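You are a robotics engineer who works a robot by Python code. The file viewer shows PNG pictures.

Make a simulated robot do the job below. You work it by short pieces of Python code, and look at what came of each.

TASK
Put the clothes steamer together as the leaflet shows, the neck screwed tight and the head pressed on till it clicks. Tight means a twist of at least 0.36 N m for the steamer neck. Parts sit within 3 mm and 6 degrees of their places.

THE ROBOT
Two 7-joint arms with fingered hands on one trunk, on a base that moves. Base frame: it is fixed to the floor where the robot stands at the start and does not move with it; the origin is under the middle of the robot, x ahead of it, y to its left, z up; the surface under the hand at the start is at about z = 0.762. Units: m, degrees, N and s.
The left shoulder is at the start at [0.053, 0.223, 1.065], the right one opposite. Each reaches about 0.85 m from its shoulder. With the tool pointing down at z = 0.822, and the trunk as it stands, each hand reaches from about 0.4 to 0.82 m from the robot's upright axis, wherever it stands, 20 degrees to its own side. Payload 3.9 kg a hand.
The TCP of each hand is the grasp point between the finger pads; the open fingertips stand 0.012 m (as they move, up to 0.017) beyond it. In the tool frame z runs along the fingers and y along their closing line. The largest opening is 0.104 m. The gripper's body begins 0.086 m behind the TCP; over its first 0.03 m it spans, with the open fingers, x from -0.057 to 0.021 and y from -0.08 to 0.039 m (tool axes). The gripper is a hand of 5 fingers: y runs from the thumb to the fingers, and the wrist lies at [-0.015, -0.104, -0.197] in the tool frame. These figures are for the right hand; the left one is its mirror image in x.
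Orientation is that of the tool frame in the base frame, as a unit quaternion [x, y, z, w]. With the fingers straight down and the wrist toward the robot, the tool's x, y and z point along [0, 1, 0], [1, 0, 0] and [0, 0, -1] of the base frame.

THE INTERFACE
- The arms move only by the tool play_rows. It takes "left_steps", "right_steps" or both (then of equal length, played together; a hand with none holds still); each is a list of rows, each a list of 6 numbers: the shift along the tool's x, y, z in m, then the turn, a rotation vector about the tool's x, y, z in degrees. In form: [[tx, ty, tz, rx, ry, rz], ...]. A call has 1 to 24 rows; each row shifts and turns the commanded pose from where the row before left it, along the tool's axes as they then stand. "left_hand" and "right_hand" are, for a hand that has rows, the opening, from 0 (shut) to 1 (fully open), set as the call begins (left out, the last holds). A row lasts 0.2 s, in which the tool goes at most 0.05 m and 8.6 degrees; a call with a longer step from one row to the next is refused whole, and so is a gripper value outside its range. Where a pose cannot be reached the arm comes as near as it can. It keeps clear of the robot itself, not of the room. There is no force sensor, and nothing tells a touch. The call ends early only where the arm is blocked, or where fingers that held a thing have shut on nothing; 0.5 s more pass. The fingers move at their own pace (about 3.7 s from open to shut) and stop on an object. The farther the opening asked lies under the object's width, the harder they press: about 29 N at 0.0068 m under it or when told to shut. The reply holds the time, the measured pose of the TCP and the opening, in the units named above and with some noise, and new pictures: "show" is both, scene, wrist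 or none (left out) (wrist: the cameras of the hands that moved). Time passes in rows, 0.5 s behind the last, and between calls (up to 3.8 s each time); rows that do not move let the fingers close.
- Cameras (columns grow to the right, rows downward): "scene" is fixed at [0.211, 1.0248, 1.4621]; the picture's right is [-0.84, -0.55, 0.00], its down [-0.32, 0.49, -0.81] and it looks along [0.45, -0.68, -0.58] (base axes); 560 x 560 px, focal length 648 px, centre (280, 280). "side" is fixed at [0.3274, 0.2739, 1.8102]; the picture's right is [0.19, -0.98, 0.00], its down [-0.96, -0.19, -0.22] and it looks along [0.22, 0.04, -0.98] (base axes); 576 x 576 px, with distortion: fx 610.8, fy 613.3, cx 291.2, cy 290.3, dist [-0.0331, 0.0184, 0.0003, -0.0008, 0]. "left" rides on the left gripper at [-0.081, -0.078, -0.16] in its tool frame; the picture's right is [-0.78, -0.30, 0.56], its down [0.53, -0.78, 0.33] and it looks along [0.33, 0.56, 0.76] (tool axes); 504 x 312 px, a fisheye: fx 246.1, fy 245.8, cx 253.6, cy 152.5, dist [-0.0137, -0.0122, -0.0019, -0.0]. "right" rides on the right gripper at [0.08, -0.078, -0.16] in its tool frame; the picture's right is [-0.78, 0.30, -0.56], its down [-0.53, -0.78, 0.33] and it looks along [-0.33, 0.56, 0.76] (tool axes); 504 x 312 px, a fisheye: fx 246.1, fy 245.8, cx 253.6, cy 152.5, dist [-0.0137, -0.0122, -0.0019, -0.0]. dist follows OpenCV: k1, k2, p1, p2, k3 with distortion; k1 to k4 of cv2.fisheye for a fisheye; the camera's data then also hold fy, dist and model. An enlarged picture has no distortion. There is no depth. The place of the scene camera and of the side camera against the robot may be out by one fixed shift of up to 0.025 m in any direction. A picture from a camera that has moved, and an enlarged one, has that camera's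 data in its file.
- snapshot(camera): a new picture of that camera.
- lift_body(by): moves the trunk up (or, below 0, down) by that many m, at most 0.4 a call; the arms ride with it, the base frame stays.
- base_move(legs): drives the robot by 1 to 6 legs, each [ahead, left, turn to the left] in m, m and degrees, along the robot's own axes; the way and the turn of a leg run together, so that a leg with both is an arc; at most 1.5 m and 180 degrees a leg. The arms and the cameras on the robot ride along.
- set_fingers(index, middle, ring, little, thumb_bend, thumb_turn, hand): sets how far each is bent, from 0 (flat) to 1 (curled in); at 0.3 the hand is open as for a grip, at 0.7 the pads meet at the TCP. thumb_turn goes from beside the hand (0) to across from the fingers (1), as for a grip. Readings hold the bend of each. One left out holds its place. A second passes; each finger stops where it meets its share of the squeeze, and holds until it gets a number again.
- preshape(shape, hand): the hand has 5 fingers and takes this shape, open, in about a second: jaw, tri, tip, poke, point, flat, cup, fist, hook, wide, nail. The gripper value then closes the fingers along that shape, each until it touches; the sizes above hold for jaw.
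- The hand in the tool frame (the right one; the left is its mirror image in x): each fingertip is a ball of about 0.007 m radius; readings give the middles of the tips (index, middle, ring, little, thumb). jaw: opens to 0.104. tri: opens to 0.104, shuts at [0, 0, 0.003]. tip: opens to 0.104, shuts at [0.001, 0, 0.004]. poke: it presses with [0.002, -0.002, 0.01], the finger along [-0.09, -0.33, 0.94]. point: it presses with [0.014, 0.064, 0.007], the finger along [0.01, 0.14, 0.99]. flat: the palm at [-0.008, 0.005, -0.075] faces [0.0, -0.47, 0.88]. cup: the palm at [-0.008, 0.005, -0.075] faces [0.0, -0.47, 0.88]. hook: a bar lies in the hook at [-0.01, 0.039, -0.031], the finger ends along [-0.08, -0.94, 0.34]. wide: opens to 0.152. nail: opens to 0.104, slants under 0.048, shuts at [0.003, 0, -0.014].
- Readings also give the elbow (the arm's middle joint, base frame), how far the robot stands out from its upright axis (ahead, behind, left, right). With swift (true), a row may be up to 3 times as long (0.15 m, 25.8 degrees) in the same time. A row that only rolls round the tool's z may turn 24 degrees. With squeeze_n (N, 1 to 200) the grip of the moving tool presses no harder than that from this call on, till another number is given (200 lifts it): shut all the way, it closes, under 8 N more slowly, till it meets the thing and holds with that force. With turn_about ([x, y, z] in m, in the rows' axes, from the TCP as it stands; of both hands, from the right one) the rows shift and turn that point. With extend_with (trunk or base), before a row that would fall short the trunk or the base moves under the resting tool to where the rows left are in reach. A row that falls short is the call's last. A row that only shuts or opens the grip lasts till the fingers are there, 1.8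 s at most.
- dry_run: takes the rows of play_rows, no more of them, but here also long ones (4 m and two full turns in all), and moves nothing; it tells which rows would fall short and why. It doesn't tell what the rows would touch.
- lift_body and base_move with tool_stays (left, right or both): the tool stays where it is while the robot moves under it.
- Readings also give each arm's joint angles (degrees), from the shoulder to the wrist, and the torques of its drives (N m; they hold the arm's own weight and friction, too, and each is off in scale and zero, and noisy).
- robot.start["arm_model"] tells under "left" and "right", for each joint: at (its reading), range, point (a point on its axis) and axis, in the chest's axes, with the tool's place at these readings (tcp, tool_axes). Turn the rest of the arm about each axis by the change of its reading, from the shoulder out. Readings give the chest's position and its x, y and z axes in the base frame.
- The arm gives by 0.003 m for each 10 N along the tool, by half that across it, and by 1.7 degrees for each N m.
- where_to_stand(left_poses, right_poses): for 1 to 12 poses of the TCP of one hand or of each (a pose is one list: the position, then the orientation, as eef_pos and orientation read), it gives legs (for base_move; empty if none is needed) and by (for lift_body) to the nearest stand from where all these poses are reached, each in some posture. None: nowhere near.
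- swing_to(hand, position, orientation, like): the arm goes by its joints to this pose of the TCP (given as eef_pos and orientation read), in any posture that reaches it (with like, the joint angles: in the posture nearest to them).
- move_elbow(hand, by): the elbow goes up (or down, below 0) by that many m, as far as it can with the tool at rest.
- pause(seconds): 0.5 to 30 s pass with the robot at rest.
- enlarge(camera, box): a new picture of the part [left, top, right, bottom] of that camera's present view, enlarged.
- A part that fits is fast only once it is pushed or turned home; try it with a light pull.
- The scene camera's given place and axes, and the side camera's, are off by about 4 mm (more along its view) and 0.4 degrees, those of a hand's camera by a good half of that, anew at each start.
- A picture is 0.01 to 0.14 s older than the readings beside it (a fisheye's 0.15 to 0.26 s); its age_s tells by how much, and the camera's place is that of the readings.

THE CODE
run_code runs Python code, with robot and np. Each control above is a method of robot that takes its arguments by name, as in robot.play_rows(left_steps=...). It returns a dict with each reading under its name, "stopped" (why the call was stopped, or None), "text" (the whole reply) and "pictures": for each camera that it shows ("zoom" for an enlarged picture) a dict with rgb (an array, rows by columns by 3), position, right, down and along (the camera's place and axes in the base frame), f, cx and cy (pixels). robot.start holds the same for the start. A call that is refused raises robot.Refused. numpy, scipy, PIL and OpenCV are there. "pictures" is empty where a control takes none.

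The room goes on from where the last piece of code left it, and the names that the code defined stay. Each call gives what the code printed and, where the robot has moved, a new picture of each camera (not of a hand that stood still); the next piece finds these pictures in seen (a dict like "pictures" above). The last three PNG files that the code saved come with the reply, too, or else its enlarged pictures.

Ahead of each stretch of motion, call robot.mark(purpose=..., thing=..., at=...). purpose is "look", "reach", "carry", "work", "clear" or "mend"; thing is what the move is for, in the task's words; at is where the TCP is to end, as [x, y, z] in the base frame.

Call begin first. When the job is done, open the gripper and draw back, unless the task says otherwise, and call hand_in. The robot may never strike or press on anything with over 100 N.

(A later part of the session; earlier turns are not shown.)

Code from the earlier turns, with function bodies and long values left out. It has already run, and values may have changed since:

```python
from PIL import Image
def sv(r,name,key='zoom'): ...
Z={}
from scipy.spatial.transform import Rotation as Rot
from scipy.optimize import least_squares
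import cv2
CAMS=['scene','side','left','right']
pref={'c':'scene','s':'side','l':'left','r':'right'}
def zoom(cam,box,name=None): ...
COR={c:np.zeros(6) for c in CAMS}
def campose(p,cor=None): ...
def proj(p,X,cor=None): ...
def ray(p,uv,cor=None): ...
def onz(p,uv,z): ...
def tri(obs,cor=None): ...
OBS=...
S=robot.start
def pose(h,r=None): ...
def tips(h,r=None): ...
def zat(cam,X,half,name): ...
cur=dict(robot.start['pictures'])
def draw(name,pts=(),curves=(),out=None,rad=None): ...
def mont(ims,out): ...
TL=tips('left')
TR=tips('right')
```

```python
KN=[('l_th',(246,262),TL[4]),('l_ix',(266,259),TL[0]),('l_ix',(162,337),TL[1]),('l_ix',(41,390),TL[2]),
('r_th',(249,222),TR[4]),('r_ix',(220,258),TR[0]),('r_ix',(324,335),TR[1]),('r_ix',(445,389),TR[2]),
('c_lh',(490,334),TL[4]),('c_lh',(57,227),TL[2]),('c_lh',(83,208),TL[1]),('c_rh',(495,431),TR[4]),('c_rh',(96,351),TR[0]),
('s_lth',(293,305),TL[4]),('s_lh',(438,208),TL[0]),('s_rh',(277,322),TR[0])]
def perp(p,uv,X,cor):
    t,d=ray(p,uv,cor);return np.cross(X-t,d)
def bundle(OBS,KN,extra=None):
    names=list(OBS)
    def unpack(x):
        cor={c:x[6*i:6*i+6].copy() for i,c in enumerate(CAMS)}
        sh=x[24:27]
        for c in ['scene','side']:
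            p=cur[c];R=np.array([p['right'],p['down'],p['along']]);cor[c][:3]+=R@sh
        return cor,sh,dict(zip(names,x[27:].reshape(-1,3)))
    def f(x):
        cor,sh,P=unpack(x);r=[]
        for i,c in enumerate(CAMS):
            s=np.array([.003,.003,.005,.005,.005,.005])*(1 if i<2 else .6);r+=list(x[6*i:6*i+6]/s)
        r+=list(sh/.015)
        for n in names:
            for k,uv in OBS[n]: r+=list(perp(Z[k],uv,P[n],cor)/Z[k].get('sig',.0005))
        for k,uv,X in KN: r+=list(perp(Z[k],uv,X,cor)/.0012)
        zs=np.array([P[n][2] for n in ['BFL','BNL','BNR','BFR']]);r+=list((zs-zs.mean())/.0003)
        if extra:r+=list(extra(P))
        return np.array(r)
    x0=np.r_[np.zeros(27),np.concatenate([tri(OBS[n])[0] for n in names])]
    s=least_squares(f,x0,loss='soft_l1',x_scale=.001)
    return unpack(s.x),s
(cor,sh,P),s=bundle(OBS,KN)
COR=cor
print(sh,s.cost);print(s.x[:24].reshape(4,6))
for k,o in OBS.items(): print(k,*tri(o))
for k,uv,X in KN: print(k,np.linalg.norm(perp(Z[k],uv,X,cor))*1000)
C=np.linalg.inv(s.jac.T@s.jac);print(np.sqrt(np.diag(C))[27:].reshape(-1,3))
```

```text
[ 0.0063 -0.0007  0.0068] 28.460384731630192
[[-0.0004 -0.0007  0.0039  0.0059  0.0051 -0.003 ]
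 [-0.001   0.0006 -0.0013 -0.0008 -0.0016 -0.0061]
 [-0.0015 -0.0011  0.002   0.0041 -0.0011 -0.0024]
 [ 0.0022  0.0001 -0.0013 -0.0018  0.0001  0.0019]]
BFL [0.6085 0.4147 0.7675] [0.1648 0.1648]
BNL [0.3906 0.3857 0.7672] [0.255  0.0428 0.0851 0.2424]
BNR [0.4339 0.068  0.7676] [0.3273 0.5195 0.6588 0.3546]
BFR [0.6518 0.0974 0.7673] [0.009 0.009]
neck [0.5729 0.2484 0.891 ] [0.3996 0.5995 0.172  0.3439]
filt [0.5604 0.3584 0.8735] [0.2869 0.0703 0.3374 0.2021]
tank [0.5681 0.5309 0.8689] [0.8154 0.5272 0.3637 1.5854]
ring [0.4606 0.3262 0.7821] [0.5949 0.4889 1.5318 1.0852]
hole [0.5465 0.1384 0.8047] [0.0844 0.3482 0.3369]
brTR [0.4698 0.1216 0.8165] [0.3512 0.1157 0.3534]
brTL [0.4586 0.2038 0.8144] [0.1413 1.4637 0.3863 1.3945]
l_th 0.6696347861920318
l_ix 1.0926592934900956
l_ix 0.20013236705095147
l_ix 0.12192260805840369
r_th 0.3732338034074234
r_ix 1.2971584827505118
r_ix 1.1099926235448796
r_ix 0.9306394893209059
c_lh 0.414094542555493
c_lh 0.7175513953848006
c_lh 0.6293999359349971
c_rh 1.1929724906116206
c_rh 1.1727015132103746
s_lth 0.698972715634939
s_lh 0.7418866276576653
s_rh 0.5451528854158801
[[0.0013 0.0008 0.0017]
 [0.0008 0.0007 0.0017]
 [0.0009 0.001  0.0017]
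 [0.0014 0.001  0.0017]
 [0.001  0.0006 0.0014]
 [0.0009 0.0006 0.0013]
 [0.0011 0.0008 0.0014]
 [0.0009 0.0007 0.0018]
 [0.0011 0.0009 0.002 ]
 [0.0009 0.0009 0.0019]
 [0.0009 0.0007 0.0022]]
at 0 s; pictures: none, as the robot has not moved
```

```python
def circ(c,r,n=72,R=None,a0=0,a1=360):
    th=np.radians(np.linspace(a0,a1,n));L=np.stack([r*np.cos(th),r*np.sin(th),0*th],1)
    return np.asarray(c)+(L if R is None else R.apply(L))
from scipy.ndimage import map_coordinates, gaussian_filter
def edges(name,C,w=5,minq=4):
    p=Z[name]
    if 'sm' not in p:p['sm']=gaussian_filter(p['rgb'].astype(float),(0.8,0.8,0))
    U=proj(p,C);T=np.gradient(U,axis=0);N=np.stack([T[:,1],-T[:,0]],1);N/=np.linalg.norm(N,axis=1)[:,None]+1e-12
    s=np.arange(-w,w+.01,.25);out=[];H,W=p['sm'].shape[:2]
    for i,(u,n) in enumerate(zip(U,N)):
        q=u+s[:,None]*n-.5
        if q.min()<1 or q[:,0].max()>W-2 or q[:,1].max()>H-2:continue
        v=np.stack([map_coordinates(p['sm'][...,c],[q[:,1],q[:,0]],order=1) for c in range(3)],1)
        g=gaussian_filter(np.linalg.norm(np.gradient(v,axis=0),axis=1)*4,2);j=g.argmax()
        if g[j]>minq and 0<j<len(s)-1: out.append((i,u+s[j]*n,n))
    return out
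def fitcirc(name,c,r,w=6,a0=0,a1=360):
    x=np.array([c[0],c[1],r]);z=c[2]
    for ww in (w,w*.6,2.5):
        E=edges(name,circ([x[0],x[1],z],x[2],90,None,a0,a1),ww)
        Q=np.array([onz(name,e[1],z) for e in E])
        s=least_squares(lambda x:(np.hypot(Q[:,0]-x[0],Q[:,1]-x[1])-x[2])*1000,x,loss='cauchy',f_scale=.15,x_scale=.001);x=s.x
    return x,np.median(abs(s.fun)),proj(Z[name],np.array([x[0],x[1],z]))
def dist(name,a,b,z): return np.linalg.norm(onz(name,a,z)-onz(name,b,z))
print('tank in',dist('s_tank',(134,214),(328,214),.869),'out',dist('s_tank',(122,214),(340,214),.869))
print('ring in',dist('s_board',(87,341),(190,341),.782),'out',dist('s_board',(72,341),(205,341),.782))
print('filt',dist('c_filter',(228,118),(327,120),.8735))
print('neck spig',dist('c_head',(162,117),(247,122),.891),'in',dist('c_head',(179,116),(230,119),.891),'tube',dist('c_head',(123,175),(277,180),.876),'base',dist('s_board',(236,186),(368,186),.785))
zoom('side',[229,299,325,395],'s_ring');zoom('scene',[350,335,443,428],'c_ring');zoom('side',[285,243,381,339],'s_neck');zoom('side',[221,235,317,331],'s_filter');zoom('scene',[310,260,403,353],'c_neck')
for nm,c,r,views in [('tank',P['tank'],.0258,['s_tank','c_tank','l_tank','r_tank']),('neck',P['neck'],.0061,['s_neck','c_neck','l_neck','r_a'])]:
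    o=[]
    for v in views:
        x,e,uv=fitcirc(v,c,r);print(nm,v,x,e,uv);o.append((v,uv))
    OBS[nm]=o
mont([Z[k]['rgb'] for k in ['s_ring','c_ring']],'a.png');mont([Z[k]['rgb'] for k in ['s_neck','s_filter','c_neck']],'b.png')
```

```text
tank in 0.05250011589733989 out 0.058994975596683416
ring in 0.06110331986903715 out 0.07890040332875525
filt 0.024023232801657704
neck spig 0.02208706669366617 in 0.013262050411772894 tube 0.04024784690162812 base 0.0796359330241836
tank s_tank [0.5689 0.531  0.026 ] 0.0045134168883635 [231.033  214.0951]
tank c_tank [0.5687 0.5302 0.0259] 0.006317308256757401 [277.6563 115.3319]
tank l_tank [0.5692 0.5311 0.0259] 0.005706726906201318 [151.2843 183.198 ]
tank r_tank [0.5694 0.5296 0.0255] 0.19831503164326364 [146.2585 344.9082]
neck s_neck [0.5727 0.2483 0.007 ] 0.004106759082507603 [315.4585 206.6498]
neck c_neck [0.5728 0.2482 0.0069] 0.006195168378402005 [296.6675  70.1891]
neck l_neck [0.5725 0.2489 0.0069] 0.006929330240891627 [160.1934 182.3656]
neck r_a [0.5726 0.2478 0.0068] 0.00903227071865579 [186.5233  75.319 ]
at 0 s; pictures: a.png, b.png
```

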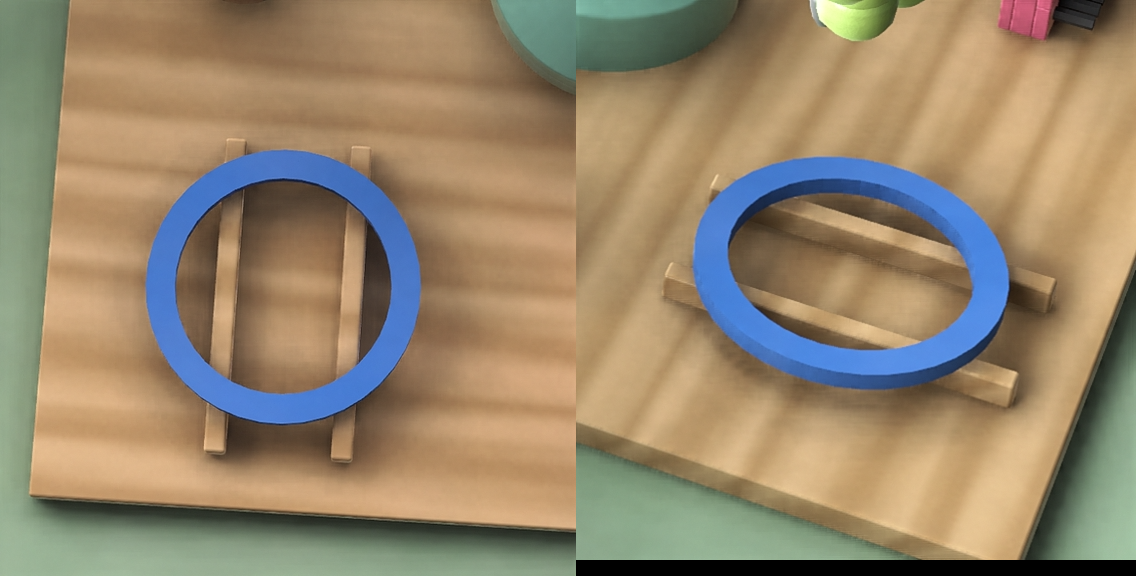

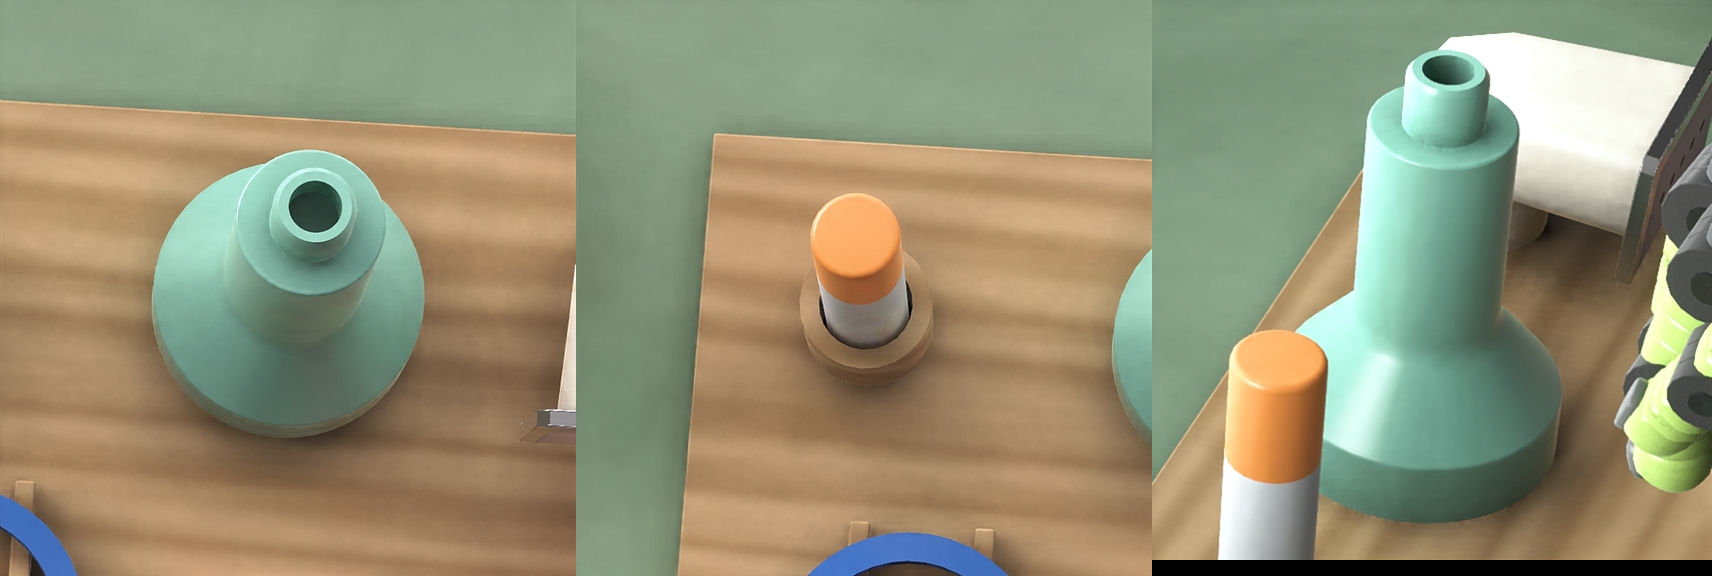

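```python
def fitmodel(views,model,x0,ws=(6,4,2.5),prior=None,minq=4,fs=.5):
    """model(x,view)-> list of 3D curves (same sampling for any x)"""
    x=np.array(x0,float);xs=x.copy()
    for w in ws:
        D=[]
        for v in views:
            for j,C in enumerate(model(x,v)):
                E=edges(v,C,w,minq)
                if E:D.append((v,j,np.array([e[0] for e in E]),np.array([e[1] for e in E]),np.array([e[2] for e in E])))
        def f(x):
            M={v:model(x,v) for v in views}
            r=[((proj(Z[v],M[v][j][i])-u)*n).sum(1) for v,j,i,u,n in D]
            if prior is not None:r.append((x-xs)/np.array(prior))
            return np.concatenate(r)
        s=least_squares(f,x,loss='cauchy',f_scale=fs,x_scale='jac');x=s.x
    return x,np.percentile(abs(s.fun),[50,80])
def az(v,c):
    d=campose(Z[v])[0]-c;return np.degrees(np.arctan2(d[1],d[0]))
o=[]
for v in ['s_ring','c_ring','l_ring','r_ring']:
    a=az(v,P['ring'])
    m=lambda x,v:[circ([x[0],x[1],.782],x[2],50,None,a+90,a+270),circ([x[0],x[1],.782],x[3],50,None,a-90,a+90)]
    x,e=fitmodel([v],m,[.4606,.3262,.0392,.0308],ws=(8,5,3,2));print(v,x,e);o.append((v,proj(Z[v],np.array([x[0],x[1],.782]))))
OBS['ring']=o
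OBS['BFL']=[('s_filter',(138.5,133.5)),('l_filter',(56,385))]
OBS['tank']=OBS['tank'][:4]
OBS['rail1']=[('s_ring',(214.5,450)),('c_ring',(437,375)),('l_ring',(265,316)),('r_ring',(250,335.5))]
OBS['rail2']=[('s_ring',(342,457)),('c_ring',(475,281)),('l_ring',(353,253)),('r_ring',(343,365.5))]
OBS.pop('brTL')
(cor,sh,P),s=bundle(OBS,KN);COR=cor
print(sh,s.cost);print(s.x[:24].reshape(4,6))
for k,o in OBS.items(): print(k,*tri(o))
def zon(v,uv,c,r):
    """height where the pixel ray meets the vertical cylinder (near side)"""
    t,d=ray(Z[v],uv);o=t[:2]-c[:2];a=d[:2]@d[:2];b=o@d[:2];cc=o@o-r*r
    s=(-b-np.sqrt(max(b*b-a*cc,0)))/a;return (t+s*d)[2]
n=P['neck'];print('neck: spig base',zon('c_neck',(292,146),n,.011),'tube top',zon('c_neck',(290,168),n,.0195),'tube bot',zon('c_neck',(278,346),n,.02),'cone bot',zon('c_neck',(275,470),n,.039),'bottom',zon('c_neck',(275,522),n,.039))
f=P['filt'];print('filter: orange',zon('c_filter',(270,242),f,.012),'holder top',zon('c_filter',(260,413),f,.0195),'holder bot',zon('c_filter',(258,484),f,.0195))
t=P['tank'];print('tank: thread bot',zon('c_tank',(278,223),t,.0295),'neck bot',zon('c_tank',(278,245),t,.0285),'shoulder d',dist('s_tank',(79,233),(412,233),.85),'sh z',zon('c_tank',(278,288),t,.046),'body d',dist('s_tank',(69,290),(501,310),.79),dist('c_tank',(78,330),(484,330),.79),'bot',zon('c_tank',(278,529),t,.06))
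g=P['ring'];print('ring',zon('c_ring',(275,373),g,.0392),zon('c_ring',(275,389),g,.0392))
```

```text
s_ring [0.4612 0.3261 0.0391 0.0307] [0.0338 0.2457]
c_ring [0.4613 0.326  0.039  0.0307] [0.0152 0.2496]
l_ring [0.4612 0.3268 0.039  0.0306] [0.0359 0.2011]
r_ring [0.4612 0.3255 0.0391 0.0305] [0.005  0.2485]
[0.0062 0.0001 0.0093] 13.179193273740282
[[-0.0007 -0.0014  0.0012  0.003   0.0045 -0.0021]
 [-0.0007  0.0009  0.0008 -0.0009 -0.0012 -0.005 ]
 [-0.0012 -0.0018  0.0015  0.0019 -0.0013 -0.0025]
 [ 0.0022  0.0001 -0.0015 -0.0016  0.0001  0.0012]]
BFL [0.6089 0.4152 0.7665] [0.2382 0.2382]
BNL [0.3906 0.386  0.7657] [0.0898 0.4064 0.5846 0.4269]
BNR [0.4339 0.0677 0.7663] [0.3852 0.3007 0.0224 0.2312]
BFR [0.6517 0.0974 0.7677] [0.1527 0.1527]
neck [0.5732 0.2483 0.89  ] [0.1314 0.1545 0.0747 0.0696]
filt [0.5609 0.3586 0.8728] [0.3766 0.2637 0.1063 0.3155]
tank [0.5698 0.5313 0.8678] [0.1694 0.1258 0.1727 0.2666]
ring [0.4615 0.3263 0.7804] [0.0717 0.1077 0.1204 0.0827]
hole [0.5465 0.1384 0.8045] [0.0067 0.2421 0.2365]
brTR [0.4698 0.1216 0.8166] [0.3373 0.1714 0.3936]
rail1 [0.4126 0.3362 0.7759] [0.0685 0.3357 0.2175 0.2064]
rail2 [0.4176 0.3005 0.7757] [0.1173 0.4815 0.5858 0.289 ]
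neck: spig base 0.8734731281325633 tube top 0.8724437316064669 tube bot 0.8135133951751031 cone bot 0.7859375163643356 bottom 0.7674244991302178
filter: orange 0.8431341944163182 holder top 0.792969344359528 holder bot 0.7683601508277914
tank: thread bot 0.8564605879430743 neck bot 0.8467167454326805 shoulder d 0.09183771217344693 sh z 0.8489666467015969 body d 0.12639301023575153 0.11808262767502788 bot 0.7653261527369135
ring 0.7805343103517762 0.7751028392041568
at 0 s; pictures: none, as the robot has not moved
```

```python
AM=robot.start['arm_model']
def fk_chest(h,q,full=False):
    m=AM[h];R=np.eye(3);t=np.zeros(3);pts=[]
    for i in range(7):
        a=np.array(m['axis'][i]);a/=np.linalg.norm(a);p=np.array(m['point'][i])
        pts.append((R@p+t,R@a))
        Ri=Rot.from_rotvec(a*np.radians(q[i]-m['at'][i])).as_matrix()
        t=t+R@(p-Ri@p);R=R@Ri
    out=(R@np.array(m['tcp'])+t,R@np.array(m['tool_axes']).T)
    return out+(pts,) if full else out
def chest(r=None):
    r=r or S
    return np.array(r['chest position']),np.array(r['chest axes']).T
def fk(h,q,ch):
    p,R,pts=fk_chest(h,q,True);return ch[0]+ch[1]@p,ch[1]@R,[(ch[0]+ch[1]@a,ch[1]@b) for a,b in pts]
def jac(h,q,ch):
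    p,R,pts=fk(h,q,ch)
    return p,R,np.array([np.r_[np.cross(a,p-o),a] for o,a in pts]).T,pts
def ik(h,p,R,q0,ch,it=60):
    q=np.array(q0,float);lim=np.array(AM[h]['range']);Rm=R.as_matrix();mid=lim.mean(1);hw=(lim[:,1]-lim[:,0])/2
    for k in range(it):
        pp,RR,J,pts=jac(h,q,ch)
        e=np.r_[p-pp,Rot.from_matrix(Rm@RR.T).as_rotvec()*.3];J=J.copy();J[3:]*=.3
        Ji=J.T@np.linalg.inv(J@J.T+1e-4*np.eye(6))
        g=-((q-mid)/hw)**7*.1 if k<it-8 else np.zeros(7)
        dq=Ji@e+(np.eye(7)-Ji@J)@g
        dq*=min(1,.3/(abs(dq).max()+1e-9))
        q=np.clip(q+np.degrees(dq),lim[:,0]+2,lim[:,1]-2)
    return q,np.linalg.norm(e),pts
def Rdown(yaw,pitch=0,roll=0):
    return Rot.from_euler('z',yaw,degrees=True)*Rot.from_matrix(np.array([[0,1,0],[1,0,0],[0,0,-1.]]).T)*Rot.from_euler('xy',[pitch,roll],degrees=True)
for h in ['left','right']: print(fk(h,S[h+'_joint angles'],chest())[0],S[h+'_eef_pos'],fk(h,S[h+'_joint angles'],chest())[2][3][0])
print('table edge',onz('s_board',(0,510),.761),onz('s_board',(265,576),.761),onz('c_board',(560,445),.761),onz('l_brush',(504,410),.761))
print('board yaw',np.degrees(np.arctan2(*(P['BFL']-P['BNL'])[1::-1])),np.degrees(np.arctan2(*(P['BNL']-P['BNR'])[1::-1]))-90)
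T=P['tank']
for z in (.77,.78,.79,.80,.81):print(z,proj(Z['s_tank'],np.array([T[0],T[1],z])))
for by in (.25,.35,.45):
  for bx in (0,.06):
    ch=(chest()[0]+[bx,by,0],chest()[1]);q0,_,_=ik('right',np.array([T[0],T[1],.935]),Rdown(45),S['right_joint angles'],ch);res=[]
    for sg in (-1,1):
        q=q0
        for y in range(45,45+sg*200,sg*10):
            q,e,pts=ik('right',np.array([T[0],T[1],.935]),Rdown(y),q,ch,30)
            if e>.001:break
            last=(y,q.round())
        res.append(last)
    print(bx,by,res)
im=Z['s_tank']['rgb'][110:330,120:340].astype(float);im=np.clip(im*2.2,0,255).astype(np.uint8);Image.fromarray(im).resize((660,660),Image.BICUBIC).save('a.png')
```

```text
[0.3369 0.4983 1.0415] [0.338, 0.501, 1.0392] [0.0668 0.5414 0.9862]
[0.4308 0.0598 1.0729] [0.4321, 0.0622, 1.0722] [ 0.3565 -0.2448  1.1842]
table edge [0.3494 0.3877 0.761 ] [0.3425 0.2265 0.761 ] [0.3489 0.283  0.761 ] [0.335  0.1128 0.761 ]
board yaw 7.607102722129459 7.7588532815547495
0.77 [298.2249 307.7535]
0.78 [291.9515 298.9109]
0.79 [285.5632 289.9064]
0.8 [279.0568 280.7355]
0.81 [272.4292 271.3936]
Traceback (most recent call last):
  File "code15", line 47, in <module>
    res.append(last)
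               ^^^^
NameError: name 'last' is not defined
at 0 s; pictures: none, as the robot has not moved
```

```python
for by in (.25,.35,.45,.55):
  for bx in (0,.06):
    ch=(chest()[0]+[bx,by,0],chest()[1]);q0,e,_=ik('right',np.array([T[0],T[1],.935]),Rdown(45),S['right_joint angles'],ch);res=[]
    for sg in (-1,1):
        q=q0;last=None
        for y in range(45,45+sg*200,sg*10):
            q,e,pts=ik('right',np.array([T[0],T[1],.935]),Rdown(y),q,ch,30)
            if e>.001:break
            last=(y,q.round())
        res.append(last)
    print(bx,by,q0.round(),res)
im=Z['s_tank']['rgb'][110:330,120:340].astype(float);im=np.clip(im*2.2,0,255).astype(np.uint8);Image.fromarray(im).resize((660,660),Image.BICUBIC).save('a.png')
def P7(p,R):return [float(v) for v in list(p)+list(R.as_quat())]
print(robot.where_to_stand(right_poses=[P7([T[0],T[1],.935],Rdown(y)) for y in (-20,20,60,100)]+[P7([T[0],T[1],1.04],Rdown(90)),P7([.58,.14,.805],Rdown(97)),P7([.465,.16,.805],Rdown(97))])['text'])
```

```text
0 0.25 [ 107.  -21.  -89.   31.  -94.   59. -164.] [None, None]
0.06 0.25 [ 109.  -21.  -91.   54. -100.   60. -146.] [(45, array([ 109.,  -21.,  -92.,   54.,  -98.,   60., -146.])), (55, array([ 108.,  -20.,  -90.,   52.,  -93.,   58., -160.]))]
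0 0.35 [ 107.   -5.  -90.   62.  -98.   60. -154.] [(-5, array([ 113.,  -18.,  -98.,   55., -108.,   80., -100.])), (55, array([ 106.,   -5.,  -88.,   59.,  -91.,   58., -169.]))]
0.06 0.35 [ 109.   -1.  -90.   79. -103.   62. -140.] [(-15, array([ 117.,  -18., -100.,   66., -104.,   88.,  -81.])), (65, array([ 106.,    0.,  -88.,   74.,  -90.,   58., -169.]))]
0 0.45 [ 106.   12.  -89.   80.  -98.   60. -154.] [(-55, array([ 117.,  -18., -109.,   49.,  -94.,  101.,  -64.])), (55, array([ 106.,   13.,  -88.,   77.,  -91.,   58., -169.]))]
0.06 0.45 [ 107.   16.  -89.   95. -103.   63. -141.] [(-65, array([ 123.,  -18., -113.,   60.,  -80.,  104.,  -46.])), (55, array([ 108.,   17.,  -91.,   92.,  -95.,   58., -156.]))]
0 0.55 [ 105.   28.  -86.   90.  -96.   61. -160.] [(-95, array([ 118.,  -14., -120.,   42.,  -74.,  112.,  -40.])), (45, array([ 106.,   28.,  -89.,   90.,  -95.,   60., -160.]))]
0.06 0.55 [ 105.   33.  -86.  104. -101.   63. -149.] [(-115, array([ 123.,  -11., -124.,   54.,  -55.,  113.,  -14.])), (55, array([ 106.,   33.,  -87.,  101.,  -92.,   59., -164.]))]
legs: [[0.15, 0.375, 0.0]]
by: 0.0
at 0 s; pictures: scene, side, a.png
```

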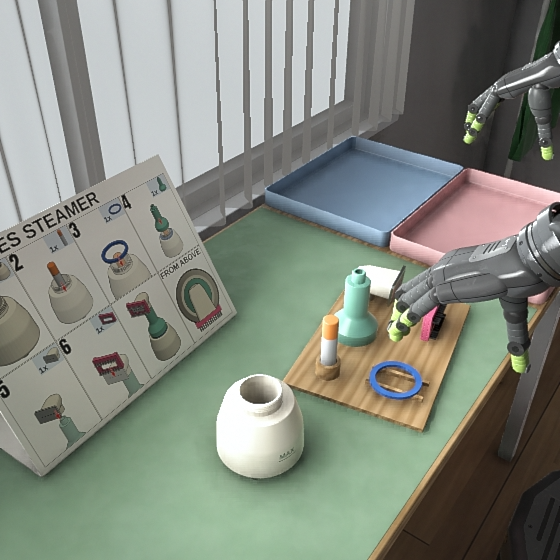

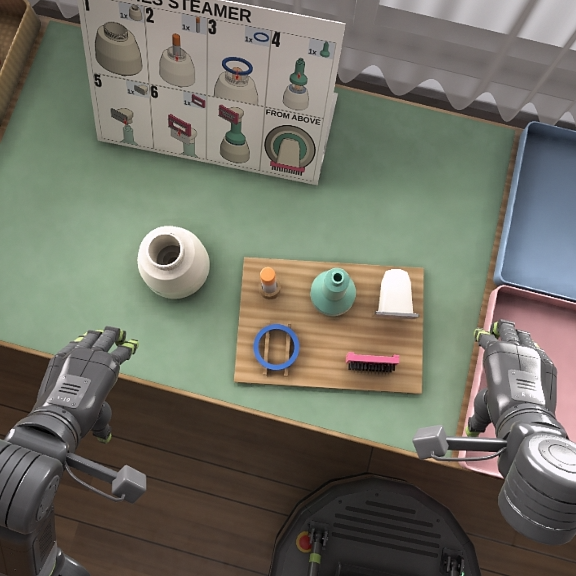

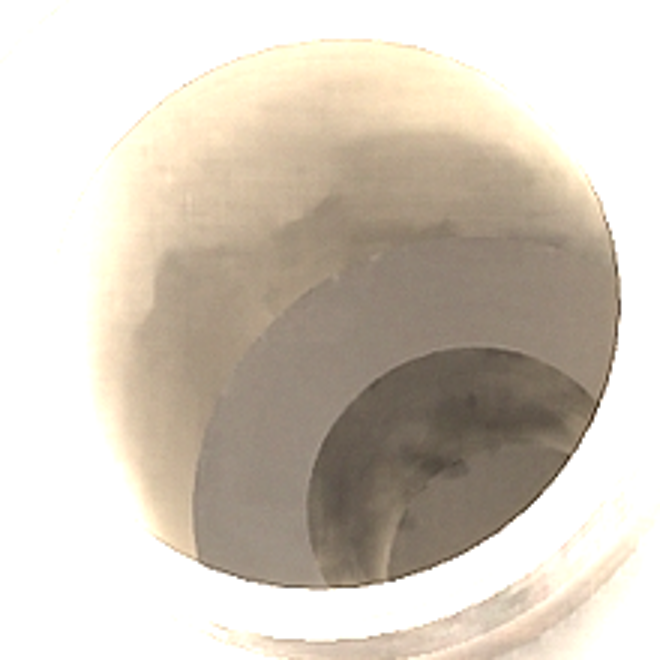

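```python
def Rside(phi,tau):
    ph,ta=np.radians([phi,tau]);z=np.array([np.cos(ph)*np.cos(ta),np.sin(ph)*np.cos(ta),-np.sin(ta)]);y=np.array([-np.sin(ph),np.cos(ph),0]);x=np.cross(y,z)
    return Rot.from_matrix(np.array([x,y,z]).T)
print(Rside(-45,15).as_matrix())
def chb(bx,by,a):
    R=Rot.from_euler('z',a,degrees=True).as_matrix();c=chest(robot.start);return (R@c[0]+[bx,by,0],R@c[1])
qf=[90,20,-60,90,76,-70,30]
for b in [(.03,.3,25),(.05,.33,15),(.06,.38,10),(.03,.35,20),(.08,.38,0)]:
    ch=chb(*b);print('BASE',b)
    q0,e,_=ik('right',np.array([T[0],T[1],.935]),Rdown(45),qf,ch);res=[]
    for sg in (-1,1):
        q=q0;last=None
        for y in range(45,45+sg*200,sg*10):
            q,e,pts=ik('right',np.array([T[0],T[1],.935]),Rdown(y),q,ch,30)
            if e>.001:break
            last=(y,q.round())
        res.append(last)
    print('  screw',res)
    for nm,p,y in [('filt',[.561,.359,.865],50),('ring',[.4615,.326,.778],85),('neck',[.573,.248,.85],120),('head',[.58,.14,.805],98),('brush',[.465,.16,.805],98),('brushup',[.51,.535,1.06],85),('headup',[.56,.53,1.03],85)]:
        q,e,pts=ik('right',np.array(p),Rdown(y),q0,ch);print('  ',nm,q.round(),round(e,4),pts[3][0].round(2))
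    for phi in (-45,-65):
        q,e,pts=ik('left',np.array([T[0],T[1],.825]),Rside(phi,18),S['left_joint angles'],ch);print('   L',phi,q.round(),round(e,4),pts[3][0].round(2),pts[5][0].round(2))
zoom('side',[60,100,340,380],'s_w');print(onz('s_w',(77,82),.761),onz('s_w',(532,175),.761))
zoom('left',[20,150,320,312],'l_floor');
```

```text
[[-0.183   0.7071  0.683 ]
 [ 0.183   0.7071 -0.683 ]
 [-0.9659  0.     -0.2588]]
BASE (0.03, 0.3, 25)
  screw [(-65, array([ 116.,  -15., -117.,   38.,   99., -112.,  133.])), (155, array([ 104.,   -9.,  -74.,    7.,  112., -110., -105.]))]
   filt [ 87.  55. -76. 116.  64. -67.  39.] 0.0 [ 0.46 -0.03  1.03]
   ring [ 74.  64. -79. 125.  74. -49.   1.] 0.0 [ 0.42 -0.08  1.  ]
   neck [ 80.  61. -67.  91. 115. -82. -68.] 0.0 [ 0.44 -0.06  1.01]
   head [ 70.  80. -69.  96. 118. -66. -67.] 0.0 [ 0.37 -0.14  1.04]
   brush [ 71.  93. -76. 123. 114. -53. -55.] 0.0 [ 0.31 -0.18  1.07]
   brushup [109.  21. -69.  82.  94. -78.   4.] 0.0 [0.49 0.16 1.13]
   headup [105.  22. -69.  75.  93. -77.  -5.] 0.0 [0.49 0.16 1.11]
   L -45 [ 32.  15. -34. 102.  16. -37.  90.] 0.0 [0.08 0.65 0.78] [0.36 0.59 0.87]
   L -65 [ 42.  23. -39.  90.  68. -31.  49.] 0.0 [0.1  0.71 0.82] [0.39 0.66 0.87]
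BASE (0.05, 0.33, 15)
  screw [(-55, array([ 118.,  -19., -112.,   48.,   94., -107.,  128.])), (145, array([ 101.,   -8.,  -73.,   27.,  114., -102.,  -89.]))]
   filt [ 88.  46. -77. 114.  65. -67.  35.] 0.0 [ 0.45 -0.03  1.02]
   ring [ 75.  56. -81. 123.  76. -52.  -4.] 0.0 [ 0.4  -0.08  0.99]
   neck [ 83.  51. -69.  88. 114. -85. -70.] 0.0 [ 0.43 -0.05  1.01]
   head [ 72.  69. -67.  93. 114. -72. -67.] 0.0 [ 0.36 -0.13  1.01]
   brush [ 71.  82. -73. 120. 112. -59. -55.] 0.0 [ 0.3  -0.17  1.04]
   brushup [109.  13. -69.  81.  96. -78.   1.] 0.0 [0.48 0.16 1.13]
   headup [105.  13. -69.  73.  95. -77.  -8.] 0.0 [0.48 0.16 1.11]
   L -45 [ 17.  15. -21. 115.  10. -42.  87.] 0.0 [0.09 0.65 0.75] [0.36 0.59 0.87]
   L -65 [ 27.  29. -26. 105.  53. -33.  62.] 0.0 [0.11 0.73 0.8 ] [0.39 0.66 0.87]
BASE (0.06, 0.38, 10)
  screw [(-65, array([ 121.,  -18., -115.,   53.,  102., -108.,  136.])), (155, array([ 103.,   -9.,  -79.,   28.,  120., -108., -100.]))]
   filt [ 87.  48. -76. 116.  68. -65.  29.] 0.0 [ 0.42 -0.02  1.02]
   ring [ 74.  58. -80. 124.  82. -52. -14.] 0.0 [ 0.37 -0.07  0.99]
   neck [ 84.  50. -71.  86. 116. -88. -75.] 0.0 [ 0.41 -0.03  1.01]
   head [ 73.  66. -67.  88. 115. -77. -73.] 0.0 [ 0.34 -0.09  1.01]
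   brush [ 70.  82. -71. 116. 115. -64. -63.] 0.0 [ 0.27 -0.14  1.04]
   brushup [108.  15. -68.  86.  99. -78.  -0.] 0.0 [0.47 0.16 1.13]
   headup [105.  14. -69.  78.  98. -77.  -9.] 0.0 [0.48 0.16 1.11]
   L -45 [ 11.  10. -20. 121.  -1. -44.  91.] 0.0 [0.1  0.66 0.74] [0.36 0.59 0.87]
   L -65 [ 19.  25. -21. 114.  40. -37.  69.] 0.0 [0.12 0.75 0.77] [0.39 0.66 0.87]
BASE (0.03, 0.35, 20)
  screw [(-75, array([ 117.,  -15., -119.,   41.,  105., -113.,  140.])), (155, array([ 102.,   -1.,  -78.,   26.,  118., -108.,  -99.]))]
   filt [ 86.  56. -74. 116.  67. -65.  32.] 0.0 [ 0.43 -0.02  1.02]
   ring [ 73.  66. -78. 124.  81. -49. -10.] 0.0 [ 0.38 -0.07  1.  ]
   neck [ 81.  59. -67.  87. 116. -86. -73.] 0.0 [ 0.41 -0.04  1.02]
   head [ 70.  76. -66.  90. 119. -72. -72.] 0.0 [ 0.34 -0.11  1.03]
   brush [ 70.  91. -74. 118. 118. -58. -63.] 0.0 [ 0.28 -0.15  1.06]
   brushup [108.  22. -68.  85.  97. -79.   1.] 0.0 [0.48 0.16 1.12]
   headup [104.  22. -69.  78.  96. -78.  -8.] 0.0 [0.48 0.16 1.1 ]
   L -45 [ 26.  13. -32. 107.   5. -40.  95.] 0.0 [0.09 0.67 0.76] [0.36 0.59 0.87]
   L -65 [ 37.  24. -38.  98.  51. -31.  65.] 0.0 [0.11 0.75 0.81] [0.39 0.66 0.87]
BASE (0.08, 0.38, 0)
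  screw [(-35, array([ 120.,  -20., -103.,   67.,   84.,  -98.,  117.])), (135, array([101., -14., -74.,  36., 116., -96., -80.]))]
   filt [ 89.  35. -79. 111.  68. -65.  27.] 0.0 [ 0.41 -0.01  1.02]
   ring [ 77.  45. -82. 119.  82. -55. -15.] 0.0 [ 0.36 -0.06  0.98]
   neck [ 87.  36. -74.  81. 115. -89. -76.] 0.0 [ 0.4  -0.02  1.01]
   head [ 78.  52. -69.  84. 112. -80. -72.] 0.0 [ 0.34 -0.09  0.99]
   brush [ 74.  67. -72. 113. 111. -69. -60.] 0.0 [ 0.26 -0.14  1.01]
   brushup [110.   3. -68.  80. 100. -76.  -4.] 0.0 [0.45 0.16 1.13]
   headup [106.   2. -70.  71.  99. -76. -13.] 0.0 [0.46 0.17 1.11]
   L -45 [ -2.   5.  -5. 131.   3. -44.  81.] 0.0 [0.09 0.63 0.74] [0.36 0.59 0.87]
   L -65 [  2.  17.   1. 124.  44. -45.  57.] 0.0 [0.12 0.7  0.75] [0.39 0.66 0.87]
[0.7817 0.7376 0.761 ] [0.7737 0.3104 0.761 ]
at 0 s; pictures: 045_zoom.png, 046_zoom.png
```

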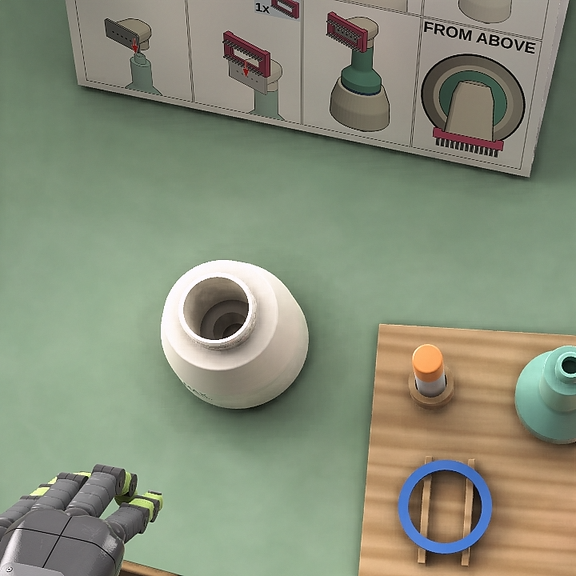

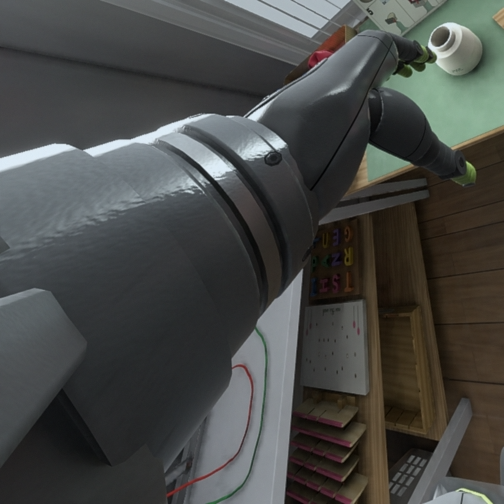

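```python
print('left leg',onz('l_floor',(470,400),0),onz('l_floor',(430,192),0),'its top',onz('l_floor',(283,450),.76),onz('l_floor',(303,270),.76))
# head plate corners (front face top), brush corners
print('plate TL front',tri([('s_head',(158,414)),('l_head',(195,338)),('c_head',(419,207))]))
print('plate TR front',tri([('s_head',(408,430)),('l_head',(347,207)),('c_head',(487,85))]))
print('plate TL back',tri([('s_head',(160,398)),('l_head',(188,331)),('c_head',(404,203))]))
print('plate BL',tri([('l_head',(179,402)),('c_head',(388,332)),('s_head',(131,431))]))
print('holes',tri([('s_head',(199,427.5)),('l_head',(218.5,345.5)),('r_a',(295.5,300))]),tri([('s_head',(341,436.5)),('l_head',(301,278.5)),('r_a',(364,330))]))
def Rz(a):return Rot.from_euler('z',a,degrees=True)
def seg(a,b,n=20,m=.08):
    s=np.linspace(m,1-m,n)[:,None];return np.array(a)*(1-s)+np.array(b)*s
for nm,o in [('front top R',[('s_brush',(444,289)),('l_brush',(243,205)),('r_brush',(364,217))]),
 ('front top L',[('s_brush',(139,271)),('l_brush',(90,321)),('r_brush',(89,119)),('c_brush',(283,307))]),
 ('back top L',[('s_brush',(142,223)),('l_brush',(66,311)),('r_brush',(110,80))]),
 ('back top R',[('s_brush',(445,241)),('l_brush',(215,196)),('r_brush',(380,183))]),
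 ('lipL in',[('s_brush',(176,225)),('r_brush',(144,93)),('l_brush',(82,299))]),
 ('lipR in',[('s_brush',(411,239)),('r_brush',(352,172))]),
 ('bot back L',[('c_brush',(212,421)),('l_brush',(54,361))]),('bot front L',[('c_brush',(262,431)),('l_brush',(76,373))])]:
    print(nm,*tri(o))
big=lambda k,b,s:np.array(Image.fromarray(Z[k]['rgb']).crop(b).resize(((b[2]-b[0])*s,(b[3]-b[1])*s),Image.BICUBIC))
mont([big('s_brush',(110,205,230,345),5),big('l_neck',(424,335,504,475),5),big('c_brush',(200,260,340,440),4)],'a.png')
zoom('side',[150,85,222,157],'s_leaf6');zoom('side',[100,75,160,135],'s_leaf5')
mont([Z['s_leaf6']['rgb'],Z['s_leaf5']['rgb']],'b.png')
```

```text
left leg [-0.3899  1.3461  0.    ] [0.3761 1.2886 0.    ] its top [-0.0461  1.2917  0.76  ] [0.2479 1.2491 0.76  ]
plate TL front (array([0.5404, 0.1731, 0.8275]), array([0.5776, 1.7509, 1.2932]))
plate TR front (array([0.55  , 0.1045, 0.8281]), array([0.4842, 0.1948, 0.3105]))
plate TL back (array([0.545 , 0.1731, 0.8279]), array([0.3481, 0.9117, 0.6338]))
plate BL (array([0.5436, 0.1748, 0.7844]), array([0.2474, 0.4222, 0.3363]))
holes (array([0.5439, 0.1581, 0.8047]), array([0.1549, 0.4162, 0.472 ])) (array([0.5492, 0.1184, 0.8046]), array([0.1085, 0.2513, 0.2665]))
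front top R [0.4698 0.1216 0.8166] [0.3373 0.1714 0.3936]
front top L [0.4587 0.2038 0.8135] [0.1173 1.9971 0.6082 1.867 ]
back top L [0.4713 0.2061 0.8176] [0.363  0.2996 0.2857]
back top R [0.4826 0.1235 0.8172] [0.2662 0.366  0.4426]
lipL in [0.4726 0.1966 0.8171] [0.2038 0.2021 0.2513]
lipR in [0.4812 0.1327 0.8171] [0.3026 0.3026]
bot back L [0.4723 0.2047 0.7662] [1.0367 1.0367]
bot front L [0.4576 0.2035 0.7677] [0.1208 0.1208]
at 0 s; pictures: a.png, b.png
```

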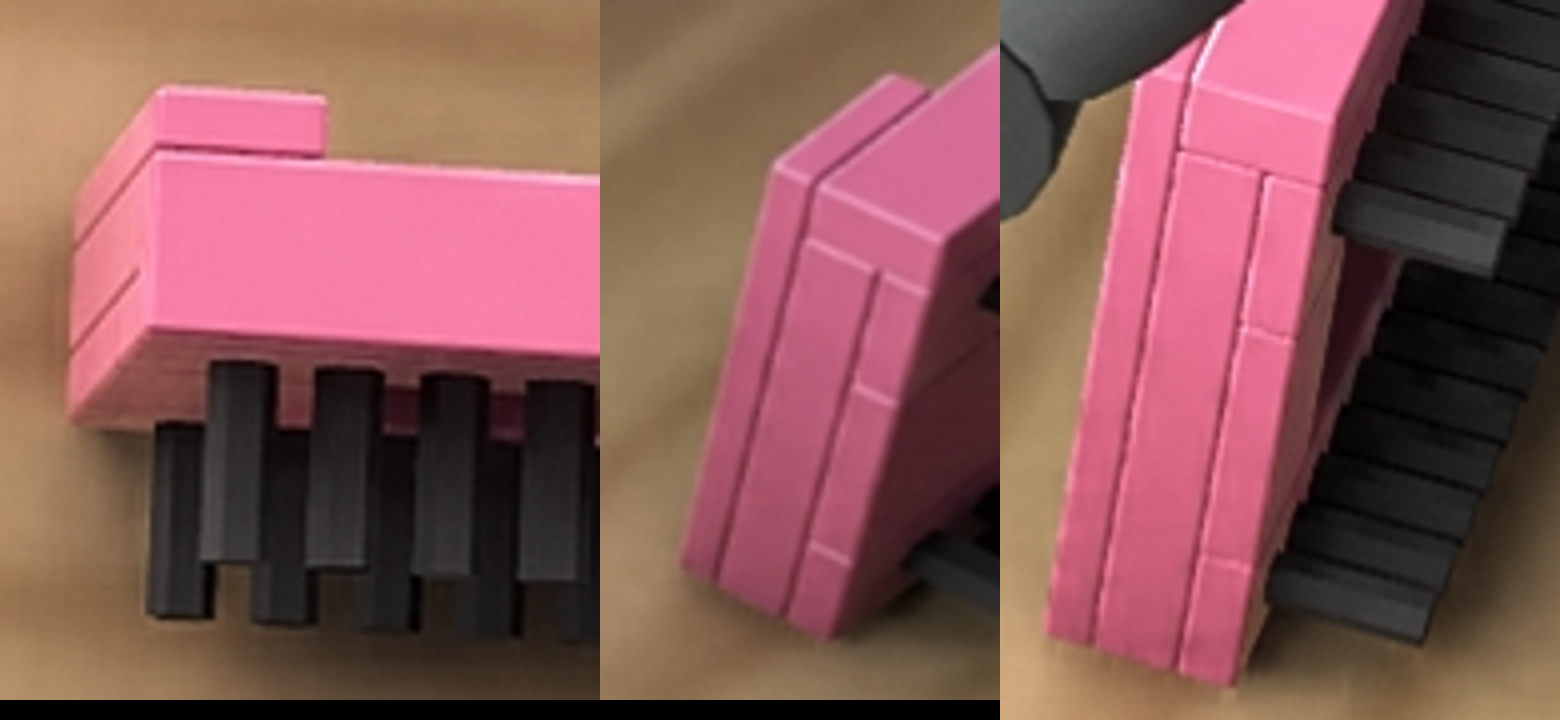

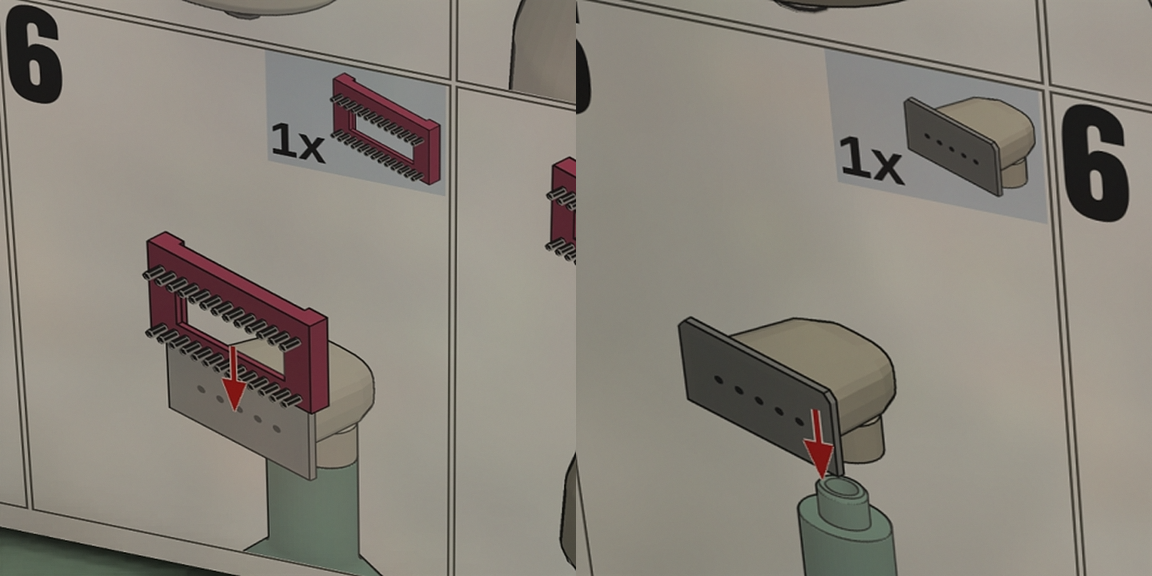

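```python
ZB=.767
# head local frame: origin socket bottom centre, +x to the back (away from plate), z up
def head_curves(pos,R,g,cam,sock=True):
    d,th,hl,zt,zb,rs=g;c=R.inv().apply(cam-pos);L=[]
    xf,xb=-d,-d+th
    L.append(seg([xb,-hl+.004,zt],[xb,hl-.004,zt],30,.02));L.append(seg([xf,-hl+.004,zt],[xf,hl-.004,zt],30,.02))
    if c[0]<xf:L.append(seg([xf,-hl,zb],[xf,hl,zb],24))
    for s in (1,-1):
        near=c[1]*s>hl
        if near or c[0]<xf:L.append(seg([xf,s*hl,zb],[xf,s*hl,zt-.004],14))
        if near or c[0]>xb:L.append(seg([xb,s*hl,zb],[xb,s*hl,zt-.004],14))
    return [pos+R.apply(l) for l in L]
pts=[onz('l_neck',u,ZB) for u in [(298,224),(303,235),(315,241),(330,243),(345,241),(360,236)]]+[onz('c_head',u,ZB) for u in [(270,296),(285,291),(298,281),(303,270)]]
pts=np.array(pts);s=least_squares(lambda x:np.hypot(pts[:,0]-x[0],pts[:,1]-x[1])-x[2],[.6,.145,.016]);print(s.x,s.fun*1000)
sock=s.x
def m(x,v):return head_curves(np.array([sock[0],x[0],ZB]),Rz(x[1]),list(x[2:7])+[.016],campose(Z[v])[0])
V=['s_head','c_head','l_head','r_a']
x,e=fitmodel(V,m,[.1384+(sock[0]-.5465)*.135,7.7,(sock[0]-.5465)/.991,.0045,.037,.061,.0165],ws=(5,3,2));print(x,e)
HEAD0=np.array([sock[0],x[0],ZB]);HYAW=x[1];HG=list(x[2:7])+[sock[2]]
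mont([draw(v,curves=m(x,v)+[circ(HEAD0,sock[2])]) for v in V],'a.png')
# brush local: origin = bottom centre on the back face of the lips, +x to the back
def brush_curves(pos,R,g,cam):
    hl,H,D,lip=g;c=R.inv().apply(cam-pos);L=[]
    L.append(seg([-lip,-hl+.011,H],[-lip,hl-.011,H],30,.02));L.append(seg([-D,-hl,H],[-D,hl,H],30,.03))
    for s in (1,-1):
        L.append(seg([-D,s*hl,H],[0,s*hl,H],8));L.append(seg([0,s*hl,H],[0,s*(hl-.009),H],6,.15))
        if c[1]*s>hl:
            L.append(seg([0,s*hl,0],[0,s*hl,H],20));L.append(seg([-D,s*hl,0],[-D,s*hl,H],20));L.append(seg([-D,s*hl,0],[0,s*hl,0],8))
        elif c[0]<-D:L.append(seg([-D,s*hl,0],[-D,s*hl,H],14))
    return [pos+R.apply(l) for l in L]
def m(x,v):return brush_curves(np.array([x[0],x[1],ZB]),Rz(x[2]),x[3:7],campose(Z[v])[0])
V=['s_brush','c_brush','l_brush','r_brush']
x,e=fitmodel(V,m,[.477,.1648,7.7,.0417,.05,.0135,.0035],ws=(5,3,2));print(x,e)
BR0=np.array([x[0],x[1],ZB]);BYAW=x[2];BG=list(x[3:7])
mont([draw(v,curves=m(x,v)) for v in V],'b.png')
hl=lambda X:Rz(HYAW).inv().apply(X-HEAD0)
for u in [(168,397),(378,410),(188,222),(365,222),(213,160),(343,162),(275,145)]:print(u,hl(onz('s_head',u,.812)))
print('top kink R',hl(tri([('l_head',(187,219)),('c_head',(273,81))])[0]),'bottom at plate L',hl(tri([('l_head',(177,363)),('c_head',(382,284))])[0]))
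```

```text
[0.6056 0.146  0.0198] [-0.0769  0.0994 -0.0273  0.1439  0.0076 -0.3332 -0.1153  0.1742  0.1809 -0.0534]
[0.1463 7.7431 0.0594 0.0044 0.0371 0.0533 0.0146] [0.3653 0.8826]
[0.4772 0.1646 7.6362 0.0416 0.0502 0.0134 0.0036] [0.247  0.5253]
(168, 397) [-0.0528  0.03    0.045 ]
(378, 410) [-0.0529 -0.0288  0.045 ]
(188, 222) [-0.002   0.0259  0.045 ]
(365, 222) [ 0.0011 -0.0242  0.045 ]
(213, 160) [0.0166 0.0193 0.045 ]
(343, 162) [ 0.0183 -0.0176  0.045 ]
(275, 145) [0.0221 0.0018 0.045 ]
top kink R [ 0.0001 -0.0196  0.0534] bottom at plate L [-0.0512  0.0323  0.0326]
at 0 s; pictures: none, as the robot has not moved
```

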